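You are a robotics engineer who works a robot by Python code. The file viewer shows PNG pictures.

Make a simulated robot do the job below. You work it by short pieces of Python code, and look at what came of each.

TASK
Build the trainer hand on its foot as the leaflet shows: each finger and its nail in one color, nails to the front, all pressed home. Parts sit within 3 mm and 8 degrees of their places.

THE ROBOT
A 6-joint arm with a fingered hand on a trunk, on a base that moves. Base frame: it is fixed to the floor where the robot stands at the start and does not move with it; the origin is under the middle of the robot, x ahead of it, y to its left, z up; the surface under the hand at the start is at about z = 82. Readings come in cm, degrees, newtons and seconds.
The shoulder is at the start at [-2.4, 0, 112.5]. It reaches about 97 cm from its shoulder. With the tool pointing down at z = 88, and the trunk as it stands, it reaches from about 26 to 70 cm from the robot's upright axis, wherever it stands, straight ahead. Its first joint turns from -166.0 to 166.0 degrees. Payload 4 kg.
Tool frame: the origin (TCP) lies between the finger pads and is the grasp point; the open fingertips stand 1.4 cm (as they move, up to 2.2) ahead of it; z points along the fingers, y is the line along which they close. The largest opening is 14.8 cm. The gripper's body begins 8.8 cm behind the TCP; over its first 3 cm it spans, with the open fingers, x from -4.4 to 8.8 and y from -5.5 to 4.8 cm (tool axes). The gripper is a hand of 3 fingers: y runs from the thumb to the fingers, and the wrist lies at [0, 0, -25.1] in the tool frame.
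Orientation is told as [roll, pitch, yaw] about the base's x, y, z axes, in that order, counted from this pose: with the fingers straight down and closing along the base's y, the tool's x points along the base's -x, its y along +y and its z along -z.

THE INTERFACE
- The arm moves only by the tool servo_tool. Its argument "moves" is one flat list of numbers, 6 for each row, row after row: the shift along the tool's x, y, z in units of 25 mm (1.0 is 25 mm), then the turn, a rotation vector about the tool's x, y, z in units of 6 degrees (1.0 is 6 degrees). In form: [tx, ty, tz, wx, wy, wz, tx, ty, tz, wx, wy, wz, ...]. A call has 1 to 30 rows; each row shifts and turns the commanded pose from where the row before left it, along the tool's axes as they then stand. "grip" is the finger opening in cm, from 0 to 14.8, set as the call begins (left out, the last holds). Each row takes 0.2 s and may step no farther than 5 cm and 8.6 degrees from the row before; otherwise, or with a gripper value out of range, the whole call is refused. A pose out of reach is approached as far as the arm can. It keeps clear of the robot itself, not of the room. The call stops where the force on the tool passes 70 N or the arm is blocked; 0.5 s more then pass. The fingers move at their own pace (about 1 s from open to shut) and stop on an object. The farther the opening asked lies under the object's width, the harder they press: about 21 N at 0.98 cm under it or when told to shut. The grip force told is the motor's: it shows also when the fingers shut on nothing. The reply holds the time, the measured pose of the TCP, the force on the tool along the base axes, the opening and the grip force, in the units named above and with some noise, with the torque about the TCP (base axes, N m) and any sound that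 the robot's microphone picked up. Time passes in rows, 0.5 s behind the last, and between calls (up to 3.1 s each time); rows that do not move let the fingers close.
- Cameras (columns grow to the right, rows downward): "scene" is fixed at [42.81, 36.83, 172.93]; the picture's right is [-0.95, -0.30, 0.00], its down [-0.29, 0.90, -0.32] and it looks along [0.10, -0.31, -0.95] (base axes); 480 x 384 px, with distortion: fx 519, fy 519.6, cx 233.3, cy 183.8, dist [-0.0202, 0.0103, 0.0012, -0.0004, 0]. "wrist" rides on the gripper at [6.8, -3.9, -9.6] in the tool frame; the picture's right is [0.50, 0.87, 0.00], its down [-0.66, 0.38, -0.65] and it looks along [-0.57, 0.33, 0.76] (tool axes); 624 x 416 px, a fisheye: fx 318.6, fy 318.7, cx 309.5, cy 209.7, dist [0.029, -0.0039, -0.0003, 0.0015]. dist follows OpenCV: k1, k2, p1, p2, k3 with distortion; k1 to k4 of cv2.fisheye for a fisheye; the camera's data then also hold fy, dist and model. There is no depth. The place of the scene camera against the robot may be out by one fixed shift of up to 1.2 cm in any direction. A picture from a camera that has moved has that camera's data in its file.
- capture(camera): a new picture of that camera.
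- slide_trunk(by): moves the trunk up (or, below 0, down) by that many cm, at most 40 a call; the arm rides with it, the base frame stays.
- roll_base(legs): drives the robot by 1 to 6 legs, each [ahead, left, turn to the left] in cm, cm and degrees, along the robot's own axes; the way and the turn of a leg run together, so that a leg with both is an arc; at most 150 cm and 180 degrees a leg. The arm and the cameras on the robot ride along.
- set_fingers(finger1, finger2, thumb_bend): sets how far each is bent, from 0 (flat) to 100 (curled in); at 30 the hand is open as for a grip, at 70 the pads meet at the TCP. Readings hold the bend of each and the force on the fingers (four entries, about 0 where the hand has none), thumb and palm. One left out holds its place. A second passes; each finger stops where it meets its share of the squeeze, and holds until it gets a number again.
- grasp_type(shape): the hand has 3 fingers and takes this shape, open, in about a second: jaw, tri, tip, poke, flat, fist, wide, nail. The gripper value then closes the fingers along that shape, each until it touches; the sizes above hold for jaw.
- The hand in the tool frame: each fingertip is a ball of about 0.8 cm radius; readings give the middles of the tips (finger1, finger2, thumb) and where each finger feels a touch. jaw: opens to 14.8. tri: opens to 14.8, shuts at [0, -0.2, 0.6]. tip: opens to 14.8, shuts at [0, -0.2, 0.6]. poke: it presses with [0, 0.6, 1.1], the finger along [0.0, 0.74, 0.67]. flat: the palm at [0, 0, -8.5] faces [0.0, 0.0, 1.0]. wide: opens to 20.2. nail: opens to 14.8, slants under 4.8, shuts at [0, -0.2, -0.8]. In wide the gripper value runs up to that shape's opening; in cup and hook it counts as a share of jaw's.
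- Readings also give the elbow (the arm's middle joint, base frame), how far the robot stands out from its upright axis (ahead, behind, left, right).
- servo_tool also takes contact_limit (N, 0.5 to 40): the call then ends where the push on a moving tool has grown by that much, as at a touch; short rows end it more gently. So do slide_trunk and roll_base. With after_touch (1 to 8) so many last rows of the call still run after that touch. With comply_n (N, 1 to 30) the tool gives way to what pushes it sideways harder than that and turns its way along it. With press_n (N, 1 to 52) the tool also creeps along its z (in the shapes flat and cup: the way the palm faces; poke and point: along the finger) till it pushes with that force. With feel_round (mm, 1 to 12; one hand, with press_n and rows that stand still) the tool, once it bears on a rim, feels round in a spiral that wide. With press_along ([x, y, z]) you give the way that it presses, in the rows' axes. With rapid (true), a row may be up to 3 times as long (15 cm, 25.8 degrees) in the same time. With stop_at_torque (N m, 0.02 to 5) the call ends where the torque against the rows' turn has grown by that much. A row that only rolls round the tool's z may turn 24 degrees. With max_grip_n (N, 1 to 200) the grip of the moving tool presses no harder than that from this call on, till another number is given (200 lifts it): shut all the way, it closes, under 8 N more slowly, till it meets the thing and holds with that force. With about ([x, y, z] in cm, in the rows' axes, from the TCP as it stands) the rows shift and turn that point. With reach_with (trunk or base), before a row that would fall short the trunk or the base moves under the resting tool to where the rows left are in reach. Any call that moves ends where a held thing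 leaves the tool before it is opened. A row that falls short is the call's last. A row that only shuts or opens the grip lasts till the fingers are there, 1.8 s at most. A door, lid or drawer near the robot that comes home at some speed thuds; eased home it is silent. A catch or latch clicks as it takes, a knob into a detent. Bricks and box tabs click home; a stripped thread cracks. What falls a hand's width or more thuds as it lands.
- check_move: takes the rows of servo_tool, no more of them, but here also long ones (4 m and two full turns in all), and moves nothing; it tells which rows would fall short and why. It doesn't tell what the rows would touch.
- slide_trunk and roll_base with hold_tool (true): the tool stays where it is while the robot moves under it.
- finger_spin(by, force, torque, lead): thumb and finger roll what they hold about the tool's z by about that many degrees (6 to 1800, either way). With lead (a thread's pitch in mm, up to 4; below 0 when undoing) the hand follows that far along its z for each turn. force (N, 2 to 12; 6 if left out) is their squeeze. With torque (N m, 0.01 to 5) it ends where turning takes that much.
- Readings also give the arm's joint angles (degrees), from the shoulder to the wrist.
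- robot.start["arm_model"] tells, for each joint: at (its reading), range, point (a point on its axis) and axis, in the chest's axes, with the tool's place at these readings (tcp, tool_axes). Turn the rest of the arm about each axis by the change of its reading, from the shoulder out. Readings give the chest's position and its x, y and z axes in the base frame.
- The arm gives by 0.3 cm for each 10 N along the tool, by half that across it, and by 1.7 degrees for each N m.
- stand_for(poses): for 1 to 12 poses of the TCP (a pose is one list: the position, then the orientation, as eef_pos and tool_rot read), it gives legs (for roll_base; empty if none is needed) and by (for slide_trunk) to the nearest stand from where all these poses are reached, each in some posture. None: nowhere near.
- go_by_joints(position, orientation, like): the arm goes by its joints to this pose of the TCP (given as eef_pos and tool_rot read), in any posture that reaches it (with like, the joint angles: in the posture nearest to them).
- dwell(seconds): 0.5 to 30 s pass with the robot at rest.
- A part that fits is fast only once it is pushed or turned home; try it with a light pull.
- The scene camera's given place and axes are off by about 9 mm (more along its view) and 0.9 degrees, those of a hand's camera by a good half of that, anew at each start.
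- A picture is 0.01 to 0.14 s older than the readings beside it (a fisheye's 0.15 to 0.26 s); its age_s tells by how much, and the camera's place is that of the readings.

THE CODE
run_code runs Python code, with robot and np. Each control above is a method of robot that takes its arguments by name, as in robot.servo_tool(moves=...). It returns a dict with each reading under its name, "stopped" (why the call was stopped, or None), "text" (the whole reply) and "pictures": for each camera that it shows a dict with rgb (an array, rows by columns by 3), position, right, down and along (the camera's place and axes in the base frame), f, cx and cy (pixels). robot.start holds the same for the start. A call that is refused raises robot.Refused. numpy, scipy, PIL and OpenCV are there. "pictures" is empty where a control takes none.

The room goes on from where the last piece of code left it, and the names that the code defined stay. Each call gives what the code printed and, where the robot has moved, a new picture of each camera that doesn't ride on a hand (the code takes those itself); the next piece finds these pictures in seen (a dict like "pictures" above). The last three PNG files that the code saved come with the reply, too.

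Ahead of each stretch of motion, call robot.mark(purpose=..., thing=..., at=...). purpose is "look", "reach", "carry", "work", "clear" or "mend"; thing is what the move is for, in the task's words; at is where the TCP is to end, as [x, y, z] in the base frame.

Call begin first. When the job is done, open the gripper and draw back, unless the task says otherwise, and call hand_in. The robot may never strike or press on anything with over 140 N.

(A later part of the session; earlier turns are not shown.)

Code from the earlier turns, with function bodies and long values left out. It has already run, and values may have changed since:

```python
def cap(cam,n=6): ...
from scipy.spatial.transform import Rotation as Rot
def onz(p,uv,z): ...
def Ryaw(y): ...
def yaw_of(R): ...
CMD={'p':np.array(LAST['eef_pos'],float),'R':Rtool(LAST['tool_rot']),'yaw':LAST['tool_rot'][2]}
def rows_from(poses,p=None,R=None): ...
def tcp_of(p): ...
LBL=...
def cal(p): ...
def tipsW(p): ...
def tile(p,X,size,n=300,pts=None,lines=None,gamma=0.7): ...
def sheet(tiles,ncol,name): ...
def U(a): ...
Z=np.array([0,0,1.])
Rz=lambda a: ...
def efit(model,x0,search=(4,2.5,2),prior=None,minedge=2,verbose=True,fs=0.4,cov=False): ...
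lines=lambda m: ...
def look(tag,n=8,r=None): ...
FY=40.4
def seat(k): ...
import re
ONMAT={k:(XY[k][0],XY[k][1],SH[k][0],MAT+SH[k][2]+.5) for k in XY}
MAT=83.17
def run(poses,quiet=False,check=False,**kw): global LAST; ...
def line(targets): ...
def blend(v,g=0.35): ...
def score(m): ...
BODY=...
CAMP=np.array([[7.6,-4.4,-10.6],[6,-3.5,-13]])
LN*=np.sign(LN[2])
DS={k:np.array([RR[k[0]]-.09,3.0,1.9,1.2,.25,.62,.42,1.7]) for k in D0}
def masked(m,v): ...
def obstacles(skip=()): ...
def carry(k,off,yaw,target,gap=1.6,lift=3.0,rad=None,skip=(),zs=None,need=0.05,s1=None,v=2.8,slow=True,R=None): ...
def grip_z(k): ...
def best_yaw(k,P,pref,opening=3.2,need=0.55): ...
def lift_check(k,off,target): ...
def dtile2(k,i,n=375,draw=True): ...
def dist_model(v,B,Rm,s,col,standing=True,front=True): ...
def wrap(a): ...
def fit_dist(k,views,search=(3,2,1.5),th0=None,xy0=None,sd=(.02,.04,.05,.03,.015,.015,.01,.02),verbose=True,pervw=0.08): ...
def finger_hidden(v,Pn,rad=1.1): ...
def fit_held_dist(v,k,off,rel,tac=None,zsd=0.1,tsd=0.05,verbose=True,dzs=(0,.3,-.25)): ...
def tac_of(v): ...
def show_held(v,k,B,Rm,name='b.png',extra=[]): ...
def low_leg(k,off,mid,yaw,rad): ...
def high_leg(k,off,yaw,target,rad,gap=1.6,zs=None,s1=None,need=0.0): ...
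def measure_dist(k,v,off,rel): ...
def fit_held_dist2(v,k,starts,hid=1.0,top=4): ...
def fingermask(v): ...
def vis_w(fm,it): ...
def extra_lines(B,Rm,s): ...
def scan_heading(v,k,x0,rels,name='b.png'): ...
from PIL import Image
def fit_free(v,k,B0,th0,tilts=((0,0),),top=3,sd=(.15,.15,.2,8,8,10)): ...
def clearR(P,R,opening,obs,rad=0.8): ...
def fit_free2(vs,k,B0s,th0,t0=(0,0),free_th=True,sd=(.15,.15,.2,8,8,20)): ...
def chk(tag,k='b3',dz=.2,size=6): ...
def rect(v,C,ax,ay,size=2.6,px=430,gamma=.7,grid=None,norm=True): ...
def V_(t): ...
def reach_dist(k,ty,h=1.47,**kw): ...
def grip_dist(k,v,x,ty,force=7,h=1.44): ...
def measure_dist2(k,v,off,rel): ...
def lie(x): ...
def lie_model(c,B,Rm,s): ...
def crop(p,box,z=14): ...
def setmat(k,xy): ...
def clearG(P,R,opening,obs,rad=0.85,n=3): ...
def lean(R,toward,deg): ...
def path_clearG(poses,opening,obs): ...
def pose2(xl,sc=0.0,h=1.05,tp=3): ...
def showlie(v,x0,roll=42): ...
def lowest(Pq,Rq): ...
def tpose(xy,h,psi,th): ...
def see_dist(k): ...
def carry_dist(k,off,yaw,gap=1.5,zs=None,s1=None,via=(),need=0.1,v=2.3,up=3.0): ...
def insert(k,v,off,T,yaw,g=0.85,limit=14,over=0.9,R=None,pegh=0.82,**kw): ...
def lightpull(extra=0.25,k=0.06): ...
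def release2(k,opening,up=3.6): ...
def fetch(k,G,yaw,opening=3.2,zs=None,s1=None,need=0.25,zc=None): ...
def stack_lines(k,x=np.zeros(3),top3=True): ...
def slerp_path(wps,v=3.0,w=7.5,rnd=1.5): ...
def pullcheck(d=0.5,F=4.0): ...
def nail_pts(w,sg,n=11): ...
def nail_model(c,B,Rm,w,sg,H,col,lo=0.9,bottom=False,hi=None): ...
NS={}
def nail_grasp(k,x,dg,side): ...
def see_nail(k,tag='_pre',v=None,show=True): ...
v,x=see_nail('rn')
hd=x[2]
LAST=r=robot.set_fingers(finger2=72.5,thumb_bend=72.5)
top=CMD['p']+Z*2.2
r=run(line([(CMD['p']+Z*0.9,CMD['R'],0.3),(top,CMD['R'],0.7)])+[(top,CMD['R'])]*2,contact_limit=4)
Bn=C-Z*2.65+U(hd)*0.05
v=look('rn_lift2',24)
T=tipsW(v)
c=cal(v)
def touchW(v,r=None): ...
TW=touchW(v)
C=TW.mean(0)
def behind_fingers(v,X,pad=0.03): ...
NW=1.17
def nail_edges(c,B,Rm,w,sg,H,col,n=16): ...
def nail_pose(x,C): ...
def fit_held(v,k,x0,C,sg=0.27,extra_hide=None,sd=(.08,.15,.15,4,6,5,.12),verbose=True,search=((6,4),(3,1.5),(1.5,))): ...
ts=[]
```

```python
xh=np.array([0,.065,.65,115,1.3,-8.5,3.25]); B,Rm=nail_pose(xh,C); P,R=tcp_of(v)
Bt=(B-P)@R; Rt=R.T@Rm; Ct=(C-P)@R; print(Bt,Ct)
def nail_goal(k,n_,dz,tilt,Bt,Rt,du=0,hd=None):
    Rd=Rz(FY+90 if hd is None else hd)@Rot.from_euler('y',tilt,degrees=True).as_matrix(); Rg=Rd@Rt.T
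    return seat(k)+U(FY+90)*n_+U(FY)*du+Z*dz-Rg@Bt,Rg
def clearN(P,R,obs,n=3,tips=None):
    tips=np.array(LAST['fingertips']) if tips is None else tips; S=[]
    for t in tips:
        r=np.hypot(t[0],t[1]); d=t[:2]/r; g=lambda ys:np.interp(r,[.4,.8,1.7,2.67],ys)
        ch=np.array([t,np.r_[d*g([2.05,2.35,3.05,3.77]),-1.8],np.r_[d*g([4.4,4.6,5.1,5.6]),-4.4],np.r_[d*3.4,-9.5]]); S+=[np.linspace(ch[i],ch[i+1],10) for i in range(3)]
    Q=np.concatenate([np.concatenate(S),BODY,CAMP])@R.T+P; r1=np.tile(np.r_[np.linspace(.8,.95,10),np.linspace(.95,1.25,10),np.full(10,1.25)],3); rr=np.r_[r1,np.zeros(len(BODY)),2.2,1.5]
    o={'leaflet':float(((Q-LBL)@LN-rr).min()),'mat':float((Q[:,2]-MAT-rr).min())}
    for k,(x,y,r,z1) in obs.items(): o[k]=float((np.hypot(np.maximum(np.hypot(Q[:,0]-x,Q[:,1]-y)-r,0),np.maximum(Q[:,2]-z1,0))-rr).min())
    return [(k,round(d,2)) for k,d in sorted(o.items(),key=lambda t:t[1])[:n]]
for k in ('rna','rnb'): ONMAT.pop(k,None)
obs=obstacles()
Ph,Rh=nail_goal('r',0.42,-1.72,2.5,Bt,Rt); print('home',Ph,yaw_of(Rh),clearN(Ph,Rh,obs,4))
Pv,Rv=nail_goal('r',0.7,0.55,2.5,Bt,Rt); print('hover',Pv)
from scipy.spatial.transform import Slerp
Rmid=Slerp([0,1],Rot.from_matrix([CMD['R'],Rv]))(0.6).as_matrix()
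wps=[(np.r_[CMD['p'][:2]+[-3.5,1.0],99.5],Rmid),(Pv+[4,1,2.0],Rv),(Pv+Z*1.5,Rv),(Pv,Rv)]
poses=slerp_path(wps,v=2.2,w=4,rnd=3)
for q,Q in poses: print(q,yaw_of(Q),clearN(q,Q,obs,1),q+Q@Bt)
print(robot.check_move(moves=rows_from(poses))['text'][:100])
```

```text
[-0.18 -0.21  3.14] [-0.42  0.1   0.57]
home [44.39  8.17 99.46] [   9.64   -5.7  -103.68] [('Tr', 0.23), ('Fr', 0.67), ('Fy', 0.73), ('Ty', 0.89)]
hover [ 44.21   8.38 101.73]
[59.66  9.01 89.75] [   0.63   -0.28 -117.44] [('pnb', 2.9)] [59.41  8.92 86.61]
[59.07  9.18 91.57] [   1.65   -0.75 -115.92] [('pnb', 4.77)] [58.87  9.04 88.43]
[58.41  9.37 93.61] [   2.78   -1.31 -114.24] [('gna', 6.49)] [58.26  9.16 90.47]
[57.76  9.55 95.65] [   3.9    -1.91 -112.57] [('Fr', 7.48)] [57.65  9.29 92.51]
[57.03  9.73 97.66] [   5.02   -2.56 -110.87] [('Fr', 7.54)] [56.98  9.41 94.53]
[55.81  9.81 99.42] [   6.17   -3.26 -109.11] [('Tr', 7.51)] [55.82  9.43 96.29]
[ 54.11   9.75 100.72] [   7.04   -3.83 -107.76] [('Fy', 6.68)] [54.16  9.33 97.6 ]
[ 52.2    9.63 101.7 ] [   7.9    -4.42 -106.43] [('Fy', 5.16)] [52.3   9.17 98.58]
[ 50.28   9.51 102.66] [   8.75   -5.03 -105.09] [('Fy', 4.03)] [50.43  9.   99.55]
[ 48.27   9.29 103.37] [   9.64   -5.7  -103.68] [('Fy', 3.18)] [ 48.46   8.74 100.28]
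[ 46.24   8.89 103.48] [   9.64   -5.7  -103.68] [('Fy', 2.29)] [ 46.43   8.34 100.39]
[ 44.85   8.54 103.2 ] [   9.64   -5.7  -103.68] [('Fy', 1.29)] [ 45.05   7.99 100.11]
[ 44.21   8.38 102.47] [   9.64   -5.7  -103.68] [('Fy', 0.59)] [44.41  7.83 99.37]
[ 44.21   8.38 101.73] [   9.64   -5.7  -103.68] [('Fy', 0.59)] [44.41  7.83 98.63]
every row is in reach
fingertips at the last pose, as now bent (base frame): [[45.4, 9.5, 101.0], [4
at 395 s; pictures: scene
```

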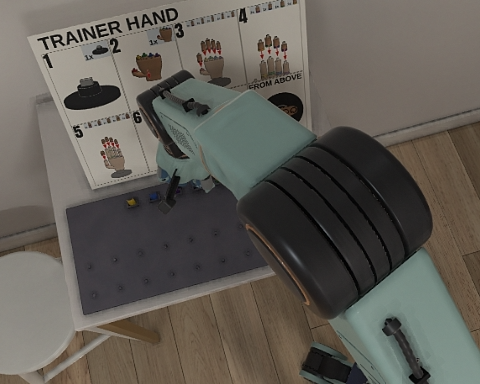

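```python
robot.mark(purpose='carry',thing='red nail',at=Ph.tolist())
r=run(poses+[poses[-1]]*2); print(r['fingertips'],r['bend'])
v=look('rn_hover',20); blend(v); P,R=tcp_of(v); c=cal(v)
def held_now(v,k,Bt,Rt,Ct,H,**kw):
    P,R=tcp_of(v); Cw=P+R@Ct; Rm=R@Rt; B=P+R@Bt; e=Rot.from_matrix(Rm).as_euler('ZYX',degrees=True); g=Rm.T@(Cw-B)
    x,B,Rm,Ls=fit_held(v,k,[g[0],g[1],H-g[2],e[0],e[2],e[1],H],Cw,**kw); return x,B,Rm,Ls
xh,B,Rm,Ls=held_now(v,'rn',Bt,Rt,Ct,3.25,sd=(.05,.1,.1,3,4,4,.02))
print('in tool',(B-P)@R,Bt)
s=seat('r'); o=fit_free(v,'r3',s-Z*DS['r3'][1],FY+90,((0,0),),sd=(.15,.15,.05,2,2,4)); B3,Rm3=o[0][2]; print('tip',B3,B3-s+Z*DS['r3'][1],DS['r3'])
sheet([tile(v,s-Z*.2,5.5,750),tile(v,s-Z*.2,5.5,750,lines=Ls+lines(dist_model(c,B3,Rm3,DS['r3'],'r',False))+extra_lines(B3,Rm3,DS['r3']))],2,'a.png')
```

```text
t 396.3 [59.47, 8.87, 90.61] [1.1, -0.2, -117.1] F [0.5, -0.7, 0.4] open 0.41 ff [0.0, 0.0, 0.1] STOP stopped in row 3: the held thing left the tool; the commande | 
[[1.44, 0.85, 0.62], [-0.73, 0.41, 0.45], [-0.02, -0.52, 0.46]] [66.0, 70.0, 71.0]
pose err [0. 0. 0.] [0. 0. 0.]
rn held [ -0.01  -0.03   0.65 116.63   0.38  -7.47   3.25] B [59.19  8.76 87.49] score -1/44
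in tool [-0.24 -0.26  3.13] [-0.18 -0.21  3.14]
score 13.7 [  0.    0.    0.    0.    0.  130.4] axis [0. 0. 1.] heading 130.4
tip [44.86  7.3  95.05] [0. 0. 0.] [1.02 3.03 1.86 1.2  0.2  0.63 0.42 1.61]
at 396 s; pictures: scene, a.png
```

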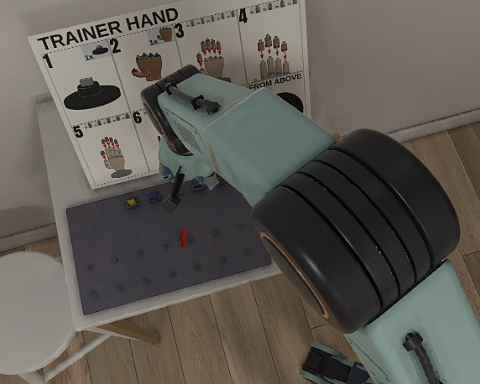

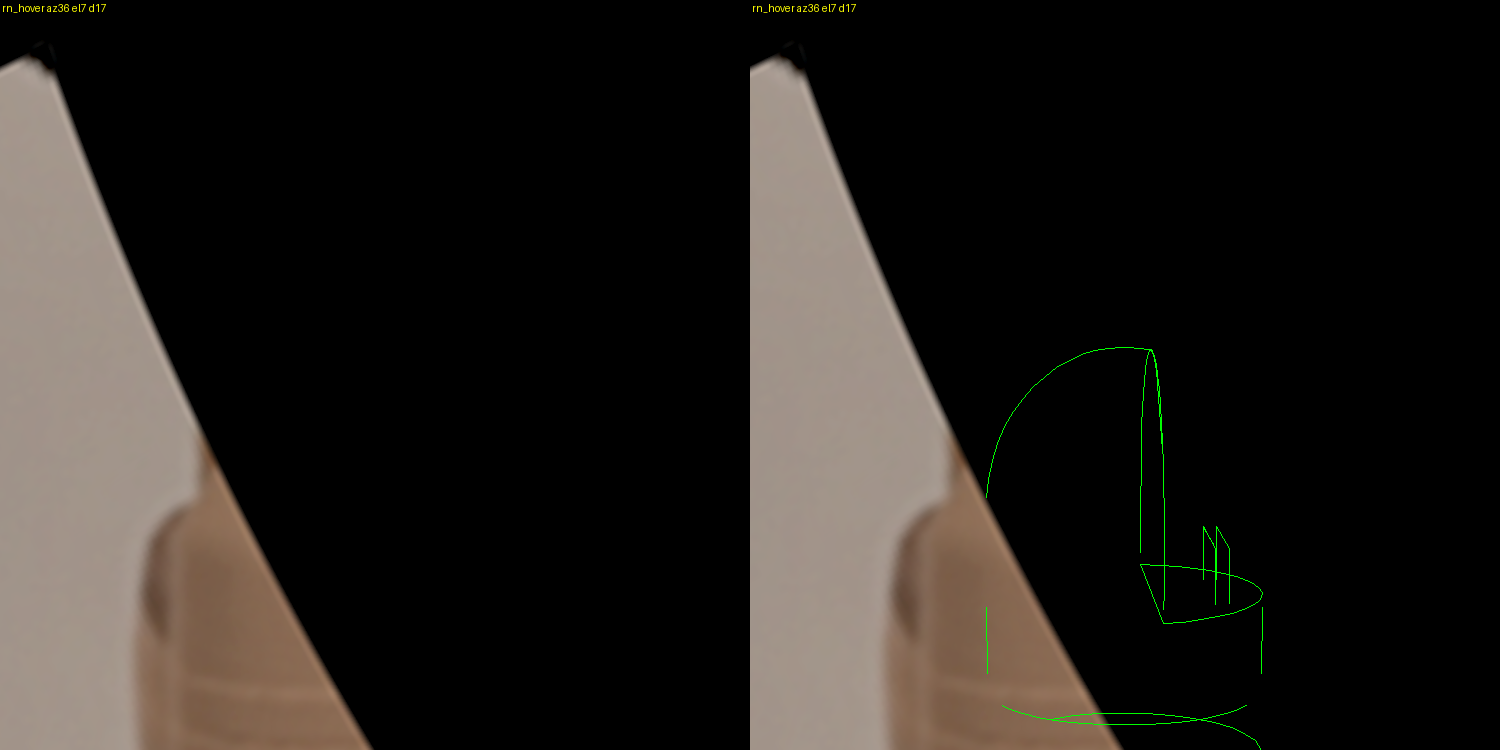

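```python
print(LAST['text'])
v=look('rn_drop',24); s=cap('scene',24); s['tag']='scene'
Image.fromarray(v['rgb']).resize((1248,832),Image.BICUBIC).save('b.png')
X=onz(cal(s),np.array([183,237.]),MAT+.15); print(X)
sheet([tile(s,X,6,650),tile(v,X,6,650)],2,'a.png'); SD=s
```

```text
clock: 396.3
eef_pos: [59.47, 8.87, 90.61]
tool_rot: [1.1, -0.2, -117.1]
contact_force: [0.5, -0.7, 0.4]
ft_torque: [0.01, -0.01, 0.02]
opening: 0.41
grasp_force: 0.0
shape: fingers
bend: [66.0, 70.0, 71.0]
finger forces: [0.0, 0.0, 0.0, 0.1, 0.1, 0.0]
fingertips: [[1.44, 0.85, 0.62], [-0.73, 0.41, 0.45], [-0.02, -0.52, 0.46]]
joint angles: [30.9, 33.6, 0.0, 97.5, 5.7, 41.1, -12.1]
elbow: [38.41, 25.61, 138.85]
joints allow a turn about the tool's z of: [180.0, -160.0]
trunk travel left (down, up): [-27.5, 4.2]
robot x, y, heading: [17.77, 39.41, -4.1]
stands out: [49.5, 27.7, 34.3, 32.8]
chest position: [12.34, 39.6, 112.93]
chest axes: [[0.9885, -0.0716, -0.133], [0.0723, 0.9974, 0.0005], [0.1326, -0.0101, 0.9911]]
stops so far: 1
stopped in row 3: the held thing left the tool; the commanded pose is now the measured one
[59.03 18.24 83.32]
at 396 s; pictures: b.png, a.png
```

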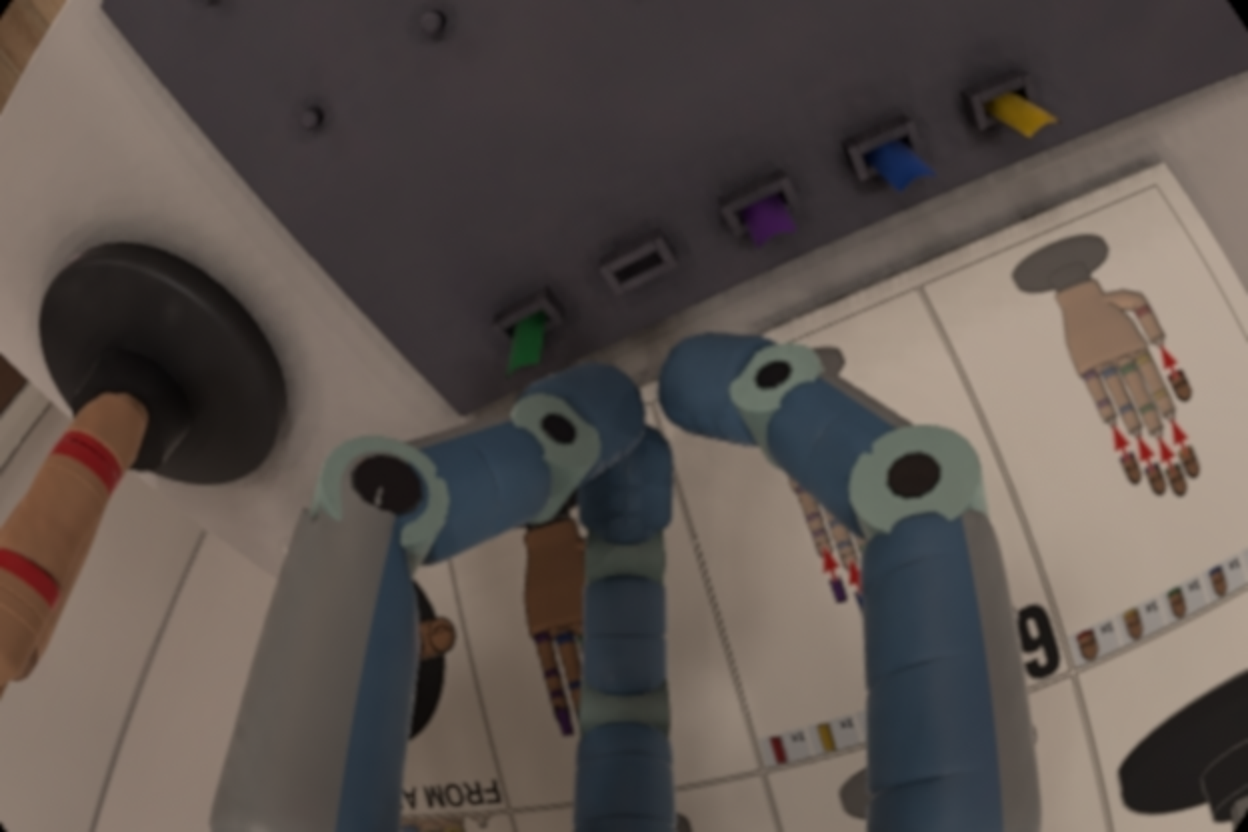

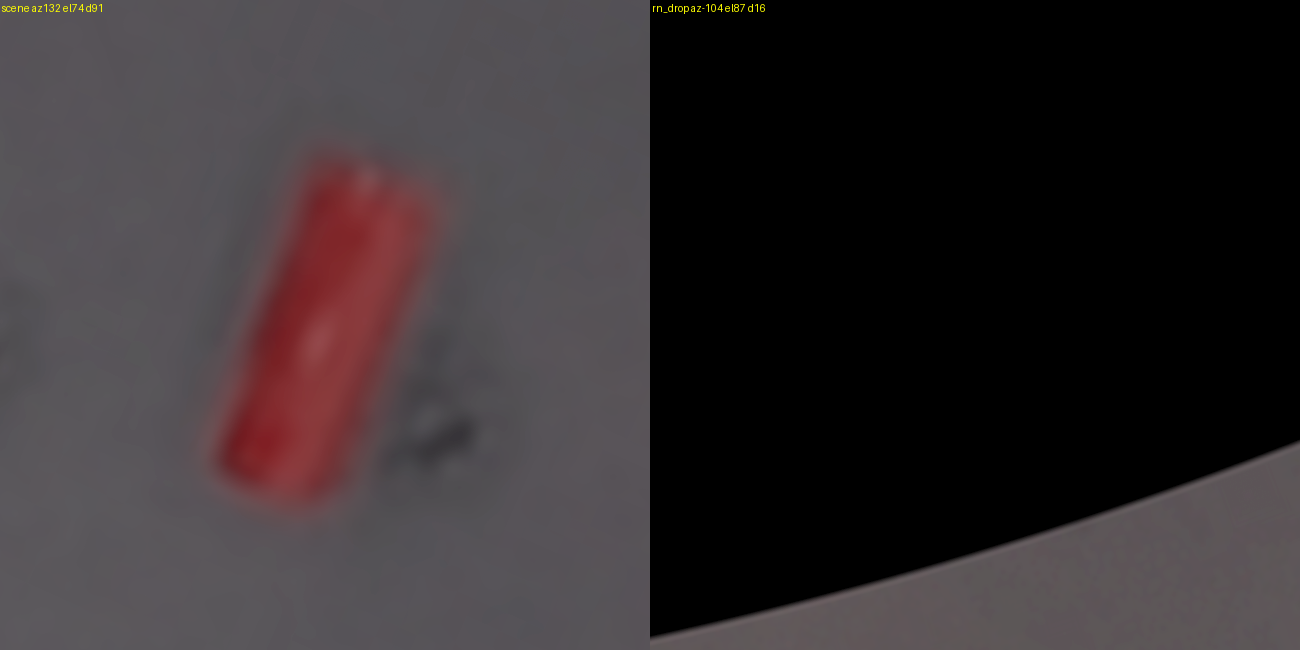

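```python
ONMAT['rl']=(59.03,18.24,1.7,83.5)
def nail_grasp(k,x,dg,side,off=0.36,dn=0.0):
    hd=x[2]; yaw=hd-240 if side>0 else hd-180; a=U(hd-90)*side
    Rm=Rz(hd)@Rot.from_euler('xy',x[3:5],degrees=True).as_matrix(); C=np.r_[x[:2],MAT]+Rm@[-.05,0,x[7]-dg]
    return C+a*off+U(hd)*dn+Z*0.58,yaw
G,yp=nail_grasp('gn',NS['gn'],0.5,1,dn=0.08); print(G,yp)
obs=obstacles(skip=('gn',)); print(clearG(G,Ryaw(yp),1.7,obs,n=3))
pre=G+Z*1.7
poses=slerp_path([(pre+Z*1.2,Ryaw(yp)),(pre,Ryaw(yp))],v=2.5,rnd=1.5)
print(path_clearG(poses,1.7,obstacles()),len(poses))
robot.mark(purpose='reach',thing='green nail',at=G.tolist())
r=run(poses+[poses[-1]]*2,grip=1.7,max_grip_n=5)
v,x=see_nail('gn'); print(r['shape'],r['fingertips'])
```

```text
[56.59  6.76 86.29] -115.43438701268725
[('rnh', 1.28), ('mat', 1.72), ('leaflet', 3.09)]
('gnb', 0.74) 5
t 397.8 [56.48, 6.78, 88.04] [0.0, -0.2, -115.6] F [-0.5, 0.3, 0.4] open 1.65 ff [0.0, 0.0, 0.0]  | mean force: [0.41, 0.08, -0.09]
pose err [-0.18  0.04  0.07] [ 0.05 -0.16  0.14]
gn seen [ 56.24   6.45 124.63] change [-0.08 -0.06  0.06] score 5 of 9
jaw [[1.44, 0.85, 0.62], [-1.4, 0.84, 0.6], [-0.01, -1.61, 0.6]]
at 398 s; pictures: scene, a.png
```

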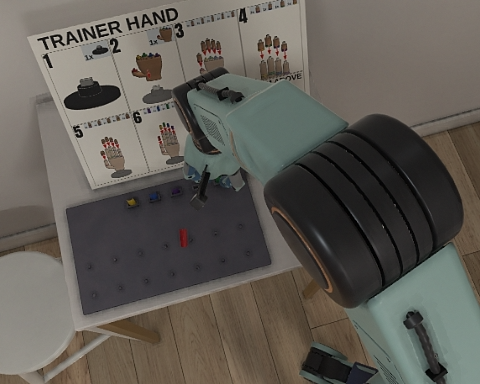

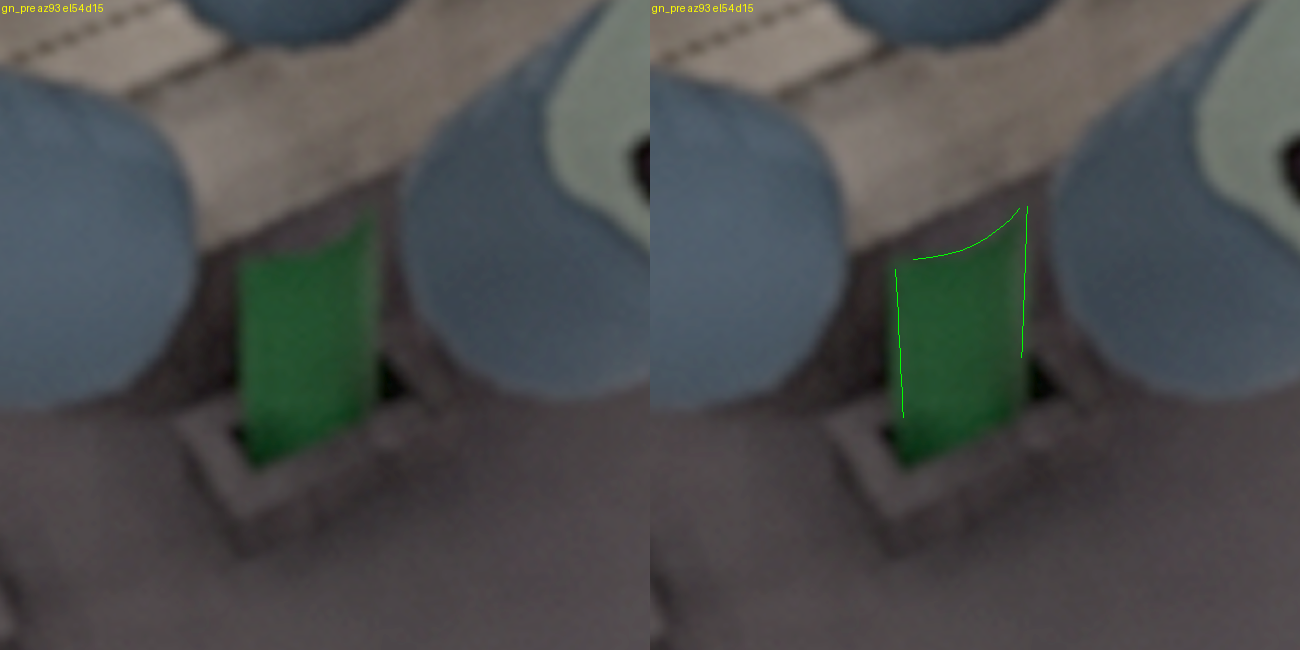

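```python
def see_nail(k,tag='_pre',v=None,show=True,n=16):
    if v is None: v=look(k+tag,n); blend(v)
    c=cal(v); x0=NS[k].copy(); x0[5]=1.17; x0[6]=0.2
    un=lambda x:(np.r_[x[:2],MAT],Rz(x[2])@Rot.from_euler('xy',x0[3:5],degrees=True).as_matrix())
    x=x0[:3].copy()
    for sr in ((8,5),(3,1.5)):
        W=[it[4]*(~behind_fingers(v,it[1],.1)) for it in nail_model(c,*un(x),*x0[5:8],k[0])]
        M=lambda x:[it[:4]+(q,) for it,q in zip(nail_model(c,*un(x),*x0[5:8],k[0]),W)]
        x=efit(M,x,search=sr,prior=lambda x:np.r_[(x[:2]-x0[:2])/.5,(x[2]-x0[2])/2],minedge=1.2,verbose=False)
    print(k,'seen',x,'change',x-x0[:3],'score %.0f of %.0f'%(score(M(x)),sum(q.sum() for q in W)))
    B,Rm=un(x)
    if show: sheet([tile(v,B+Z*2,5,650),tile(v,B+Z*2,5,650,lines=lines(nail_model(c,B,Rm,*x0[5:8],k[0])))],2,'a.png')
    return v,np.r_[x,x0[3:]]
v=look('gn_pre',30); v,x=see_nail('gn',v=v)
ts=[]
for k in ('gn','pn','bn','yn'):
    ts.append(tile(v,np.r_[NS[k][:2],MAT+1.9],3.6,450,gamma=.6))
vr=V_('rn_pre')
for k in ('rn','pn','bn','yn'):
    ts.append(tile(vr,np.r_[NS[k][:2],MAT+1.9],3.6,450,gamma=.6))
sheet(ts,4,'b.png')
```

```text
gn seen [ 56.26   6.46 123.47] change [-0.06 -0.05 -1.09] score 26 of 36
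at 398 s; pictures: a.png, b.png
```

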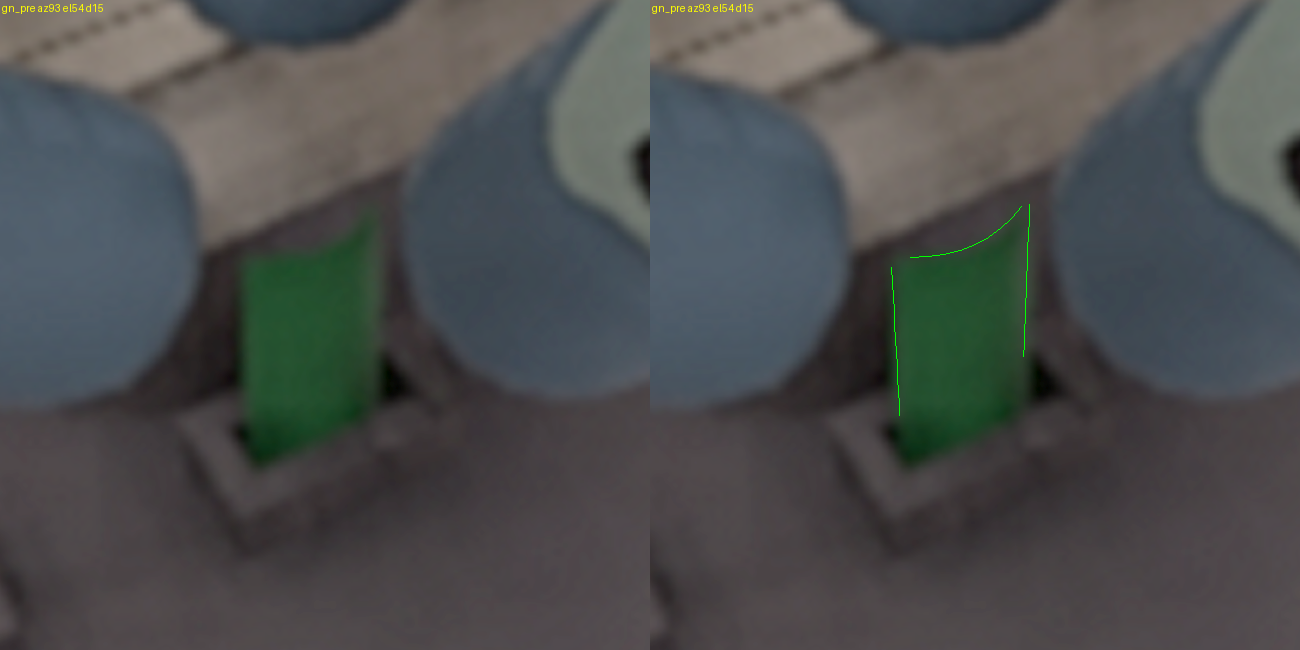

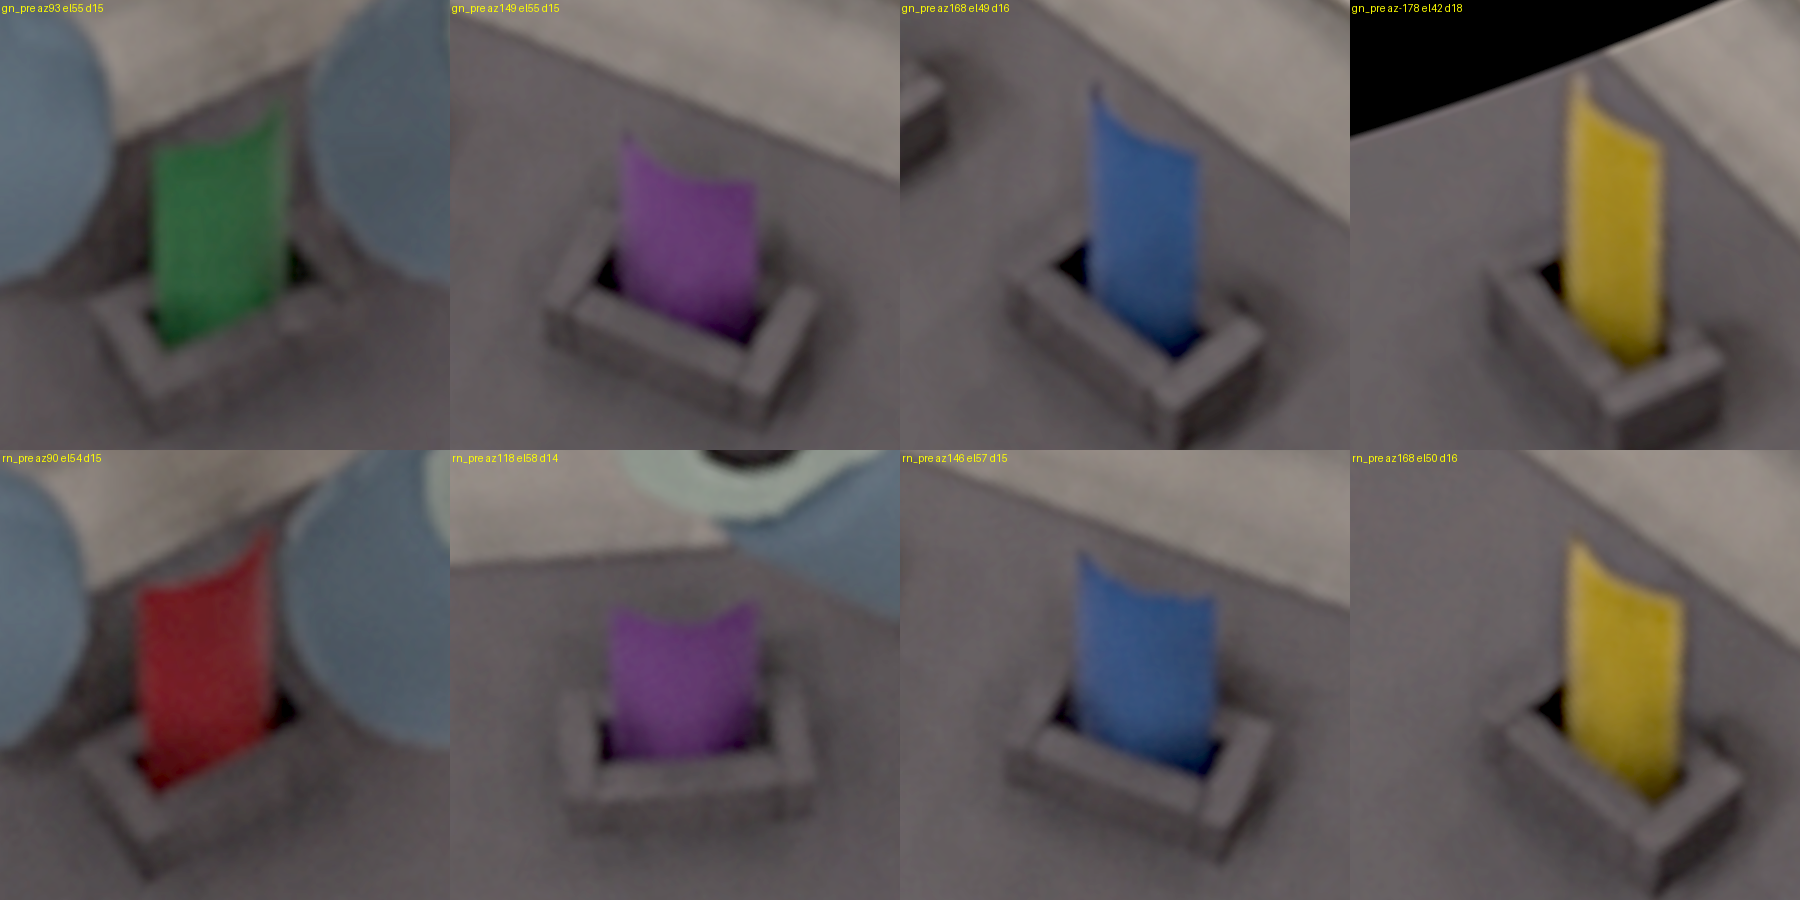

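```python
NS['gn']=x; hd=x[2]
G,yp=nail_grasp('gn',x,0.55,1,dn=0.08); P,R=tcp_of(v); err=P-CMD['p']; print(G,yp,err)
robot.mark(purpose='reach',thing='green nail',at=G.tolist())
tgt=G-0.6*err-Z*0.05
r=run(line([(tgt+Z*0.7,Ryaw(yp),0.8),(tgt,Ryaw(yp),0.5)])+[(tgt,Ryaw(yp))]*2,contact_limit=3)
v=look('gn_at',16); v,x2=see_nail('gn',v=v); P,R=tcp_of(v)
G2,yp2=nail_grasp('gn',x2,0.55,1,dn=0.08); print('to go (n,u,z)',(G2-P)@U(hd),(G2-P)@U(hd-90),(G2-P)[2])
```

```text
[56.54  6.71 86.24] -116.52892428834615 [-0.12  0.03  0.05]
t 399.2 [56.44, 6.77, 86.25] [0.1, -0.2, -116.5] F [0.6, 0.5, -0.1] open 1.65 ff [0.1, 0.0, 0.1]  | mean force: [-0.18, -0.16, -0.45]
gn seen [ 56.25   6.47 123.46] change [-0.01  0.   -0.01] score 20 of 36
to go (n,u,z) -0.0796889235124695 0.0611855994855624 -0.076731288573896
at 399 s; pictures: scene, a.png
```

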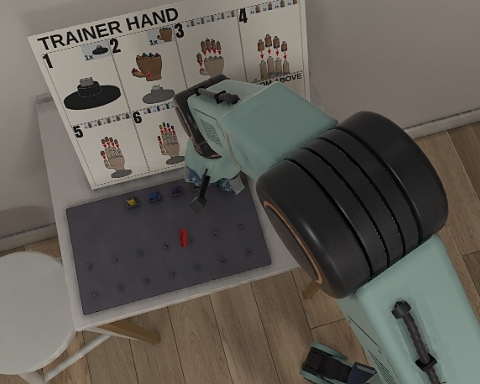

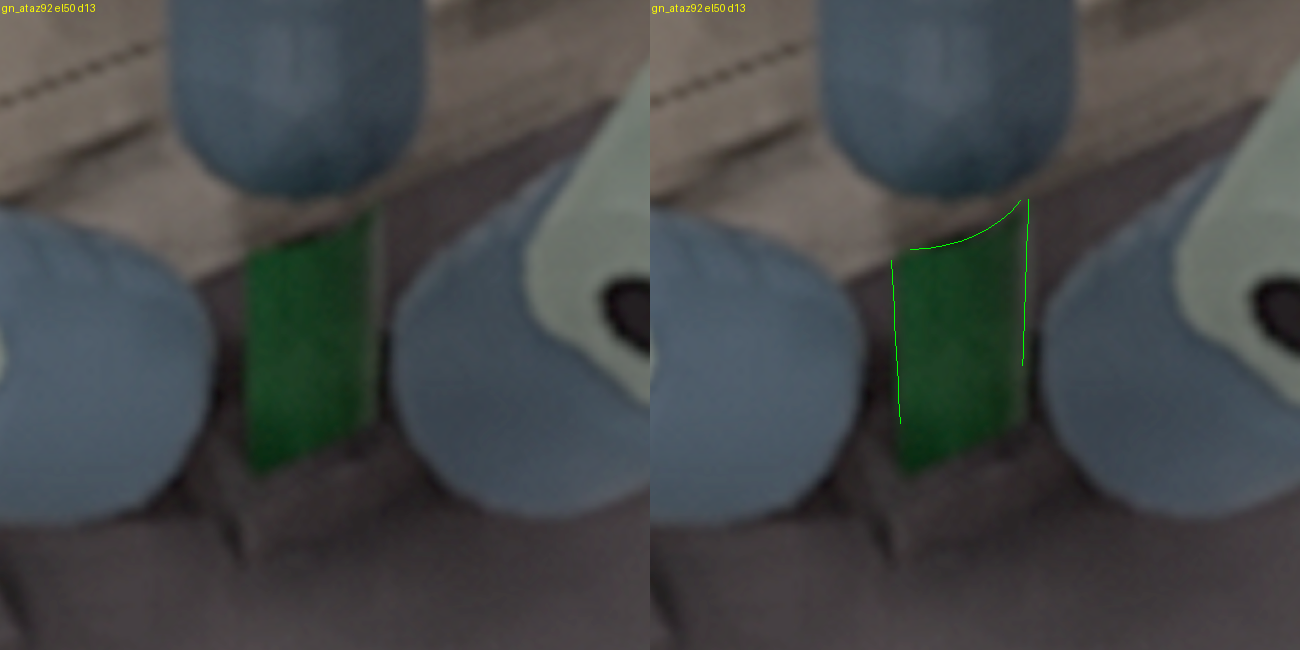

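```python
NS['gn']=x2
def rd(r):
    m=re.search(r'touch: (\[.*\])',r['text']); print('t',r['clock'],'bend',r['bend'],'ff',[r['finger forces'][i] for i in (0,1,4)],'tips',r['fingertips'],'touch',m.group(1) if m else None, r.get('mean force'), r['stopped'])
LAST=r=robot.set_fingers(finger1=68.7,finger2=71.3,thumb_bend=70.3); rd(r)
v=look('gn_grip',16); B=np.r_[x2[:2],MAT]; c=cal(v); Rm=Rz(x2[2])@Rot.from_euler('xy',x2[3:5],degrees=True).as_matrix()
sheet([tile(v,B+Z*2,5,650),tile(v,B+Z*2,5,650,lines=lines(nail_model(c,B,Rm,*x2[5:8],'g')))],2,'a.png')
```

```text
t 400.5 bend [68.0, 68.0, 69.0] ff [0.0, 0.0, 0.1] tips [[0.94, 0.59, 0.59], [-0.97, 0.57, 0.6], [0.03, -0.99, 0.57]] touch None [0.02, 0.21, -0.14] None
at 401 s; pictures: scene, a.png
```

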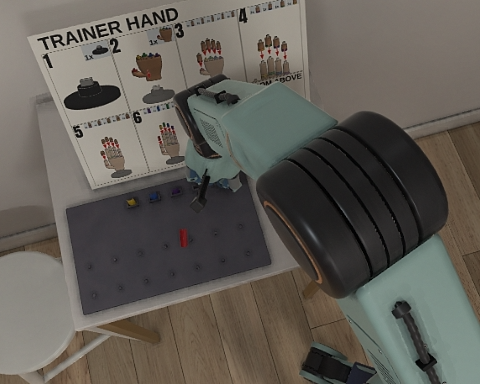

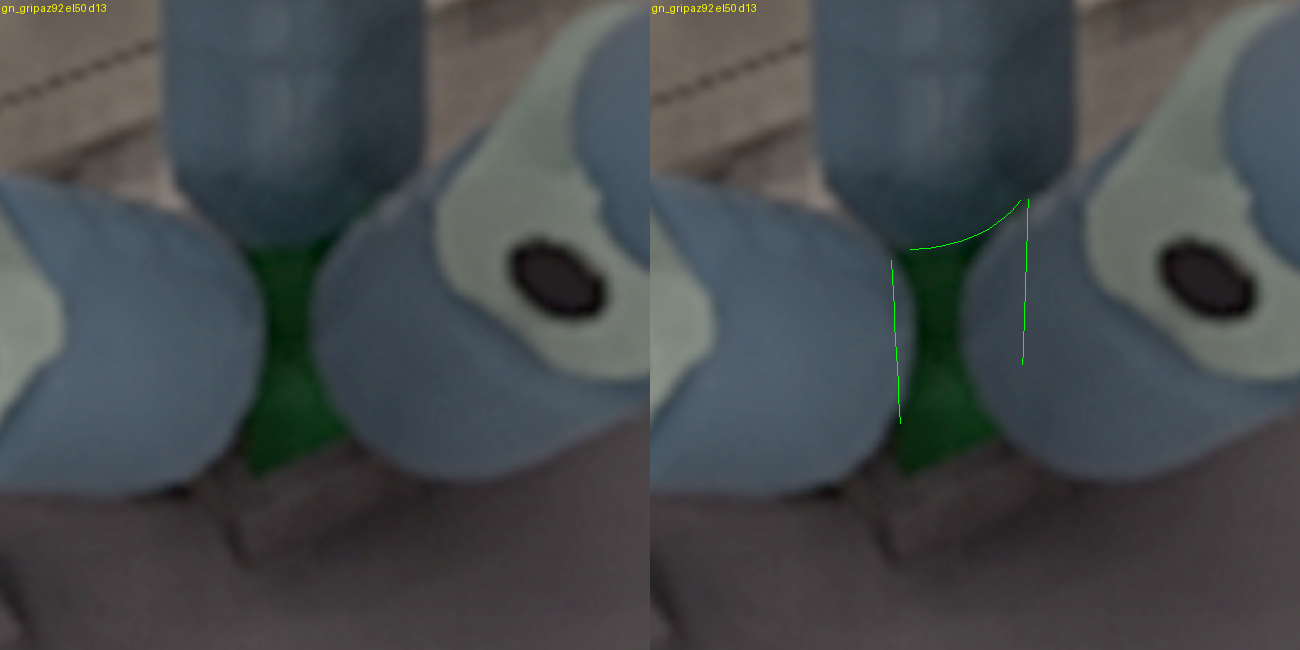

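```python
print(r['text'])
LAST=r=robot.dwell(seconds=0.5); rd(r)
v=look('gn_grip',16); c=cal(v)
sheet([tile(v,B+Z*2,5,650),tile(v,B+Z*2,5,650,lines=lines(nail_model(c,B,Rm,*x2[5:8],'g')))],2,'a.png')
```

```text
clock: 400.5
eef_pos: [56.45, 6.77, 86.26]
tool_rot: [0.1, -0.2, -116.5]
contact_force: [0.5, 1.0, 0.0]
mean force: [0.02, 0.21, -0.14]
ft_torque: [0.01, 0.01, 0.03]
opening: 0.42
grasp_force: 0.1
shape: fingers
bend: [68.0, 68.0, 69.0]
finger forces: [0.0, 0.0, 0.0, 0.0, 0.1, 0.1]
fingertips: [[0.94, 0.59, 0.59], [-0.97, 0.57, 0.6], [0.03, -0.99, 0.57]]
joint angles: [34.4, 37.9, 0.0, 98.9, 6.9, 36.8, -17.3]
elbow: [38.81, 23.14, 136.59]
trunk travel left (down, up): [-27.5, 4.2]
robot x, y, heading: [17.76, 39.42, -4.1]
stands out: [47.1, 27.8, 34.3, 35.6]
chest position: [12.14, 39.78, 112.92]
chest axes: [[0.9886, -0.0717, -0.1322], [0.0723, 0.9974, 0.0], [0.1319, -0.0096, 0.9912]]
stops so far: 1
t 401.2 bend [68.0, 69.0, 70.0] ff [0.1, 2.4, 2.6] tips [[0.94, 0.59, 0.59], [-0.74, 0.5, 0.56], [-0.04, -0.88, 0.76]] touch [-, [-0.39, 0.03, 0.6], [-0.18, -0.19, 0.64]] [-0.39, 0.34, -0.1] None
at 401 s; pictures: scene, a.png
```

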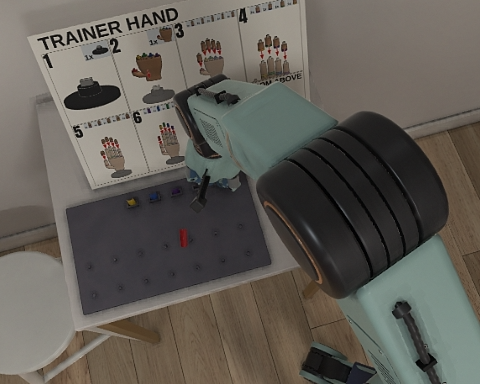

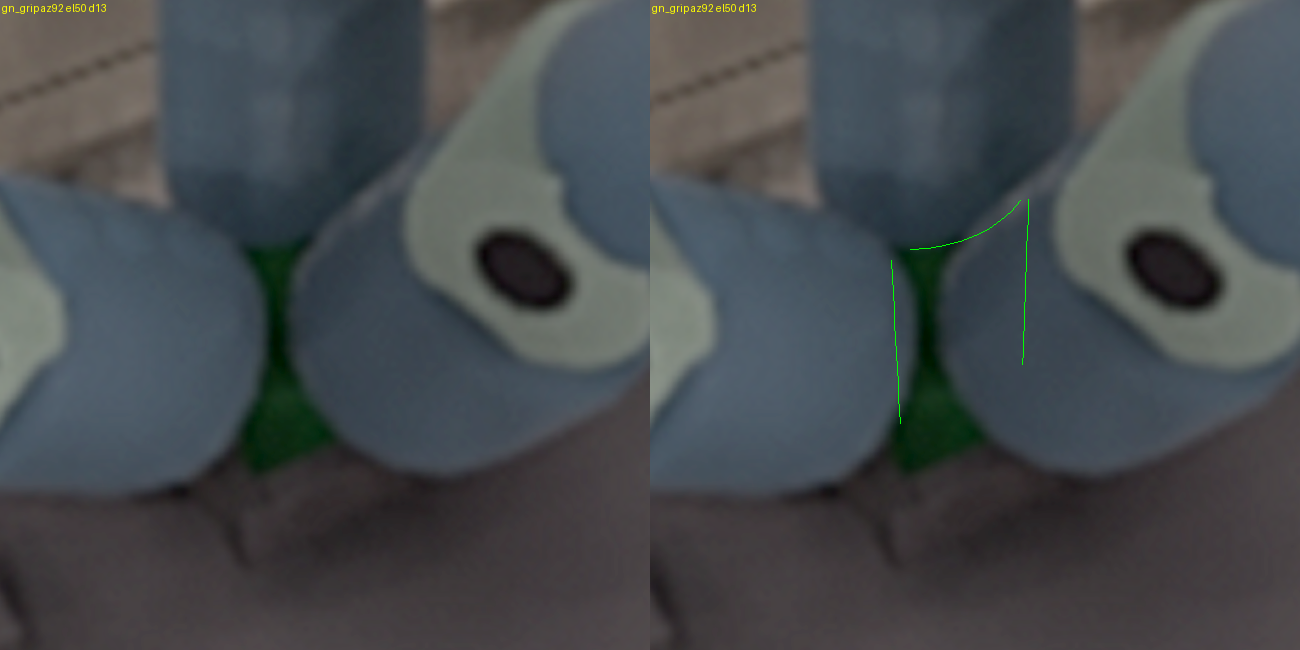

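```python
robot.mark(purpose='carry',thing='green nail',at=(seat('g')+Z*1.4).tolist())
p=CMD['p']+Z*0.4
r=run(line([(p,CMD['R'],0.2)])+[(p,CMD['R'])]*2,quiet=True); rd(r)
vs=[look('gn_l0',12)]
for i in range(2):
    LAST=r=robot.dwell(seconds=1.5); rd(r); vs.append(look('gn_l%d'%(i+1),12))
sheet([tile(w,B+Z*2.2,3.6,600,gamma=.55) for w in vs],3,'a.png')
```

```text
t 402.1 bend [68.0, 70.0, 70.0] ff [0.1, 2.3, 2.3] tips [[0.94, 0.59, 0.59], [-0.78, 0.36, 0.6], [-0.06, -0.95, 0.64]] touch [-, [-0.49, -0.01, 0.55], [-0.18, -0.39, 0.7]] [-0.32, 0.42, -0.18] None
t 403.6 bend [68.0, 70.0, 70.0] ff [0.2, 2.1, 2.3] tips [[0.94, 0.59, 0.59], [-0.78, 0.36, 0.6], [-0.06, -0.95, 0.64]] touch [-, [-0.4, -0.13, 0.58], [-0.27, -0.35, 0.67]] [-0.12, 0.11, -0.15] None
t 405.1 bend [68.0, 70.0, 70.0] ff [0.0, 2.2, 2.3] tips [[0.94, 0.59, 0.59], [-0.78, 0.36, 0.6], [-0.06, -0.95, 0.64]] touch [-, [-0.42, -0.11, 0.63], [-0.19, -0.28, 0.71]] [-0.16, 0.32, -0.07] None
at 405 s; pictures: scene, a.png
```

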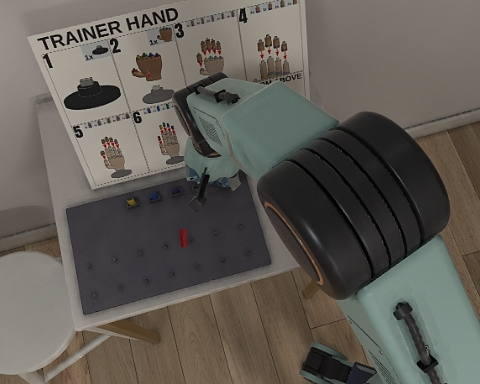

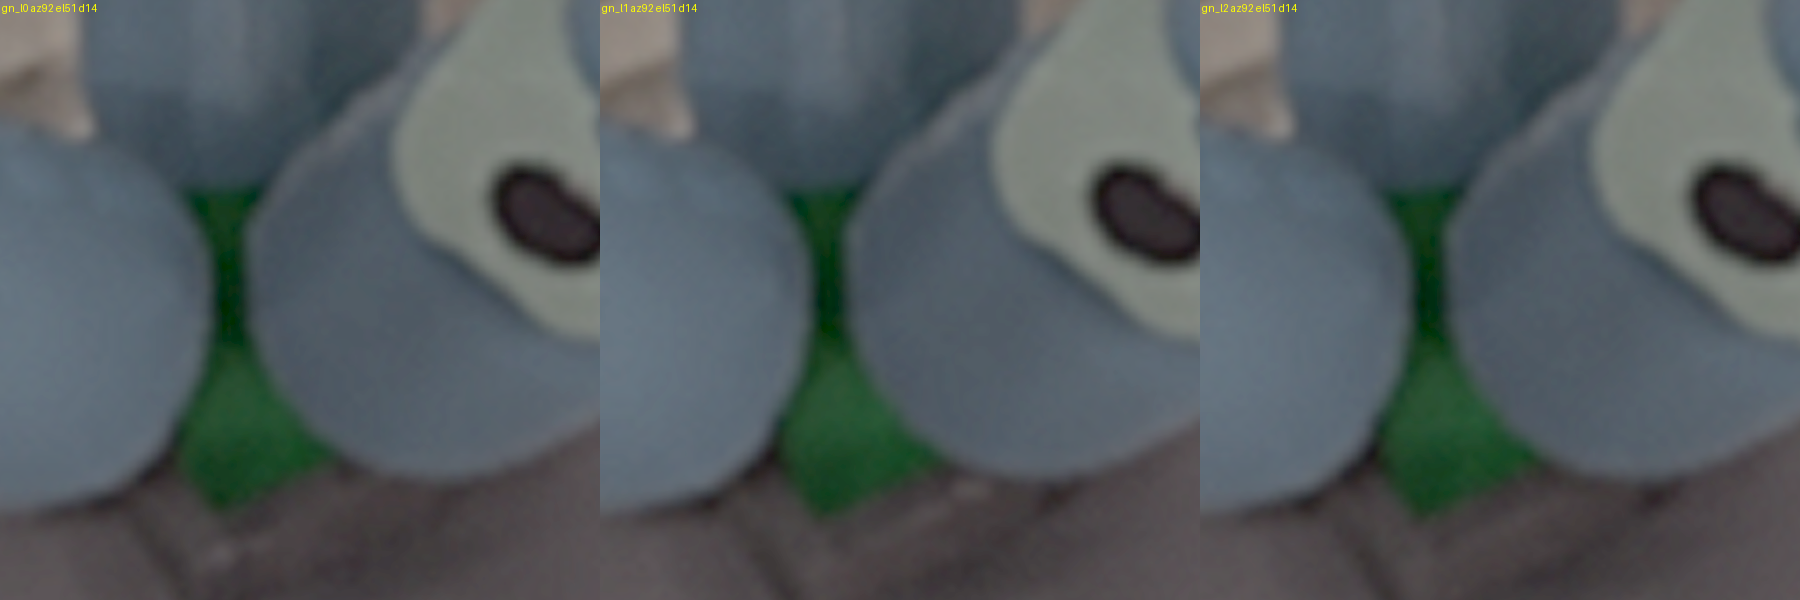

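```python
p=CMD['p']+Z*1.3
r=run(line([(p,CMD['R'],0.35)])+[(p,CMD['R'])]*2,quiet=True); rd(r)
v=look('gn_lift',24); P,R=tcp_of(v); TW=touchW(v); C=TW.mean(0) if len(TW)==2 else TW[1:].mean(0); print(TW,C)
xh,B,Rm,Ls=fit_held(v,'gn',[0,.15,.5,123.5,0,0,3.07],C,sd=(.08,.15,.15,4,6,6,.08))
sheet([tile(v,C-Z*1.2,4.2,700,gamma=.55),tile(v,C-Z*1.2,4.2,700,lines=Ls,gamma=.55)],2,'a.png')
```

```text
t 406.4 bend [68.0, 70.0, 70.0] ff [0.0, 2.3, 2.3] tips [[0.94, 0.59, 0.59], [-0.78, 0.36, 0.6], [-0.06, -0.95, 0.64]] touch [-, [-0.37, -0.11, 0.52], [-0.22, -0.35, 0.67]] [-0.16, 0.04, 0.3] None
[[56.18  6.56 87.35]
 [56.03  6.8  87.2 ]] [56.11  6.68 87.28]
gn held [  0.03   0.14   0.61 116.85  -3.01   3.02   3.05] B [56.42  6.65 84.86] score 16/25
at 406 s; pictures: scene, a.png
```

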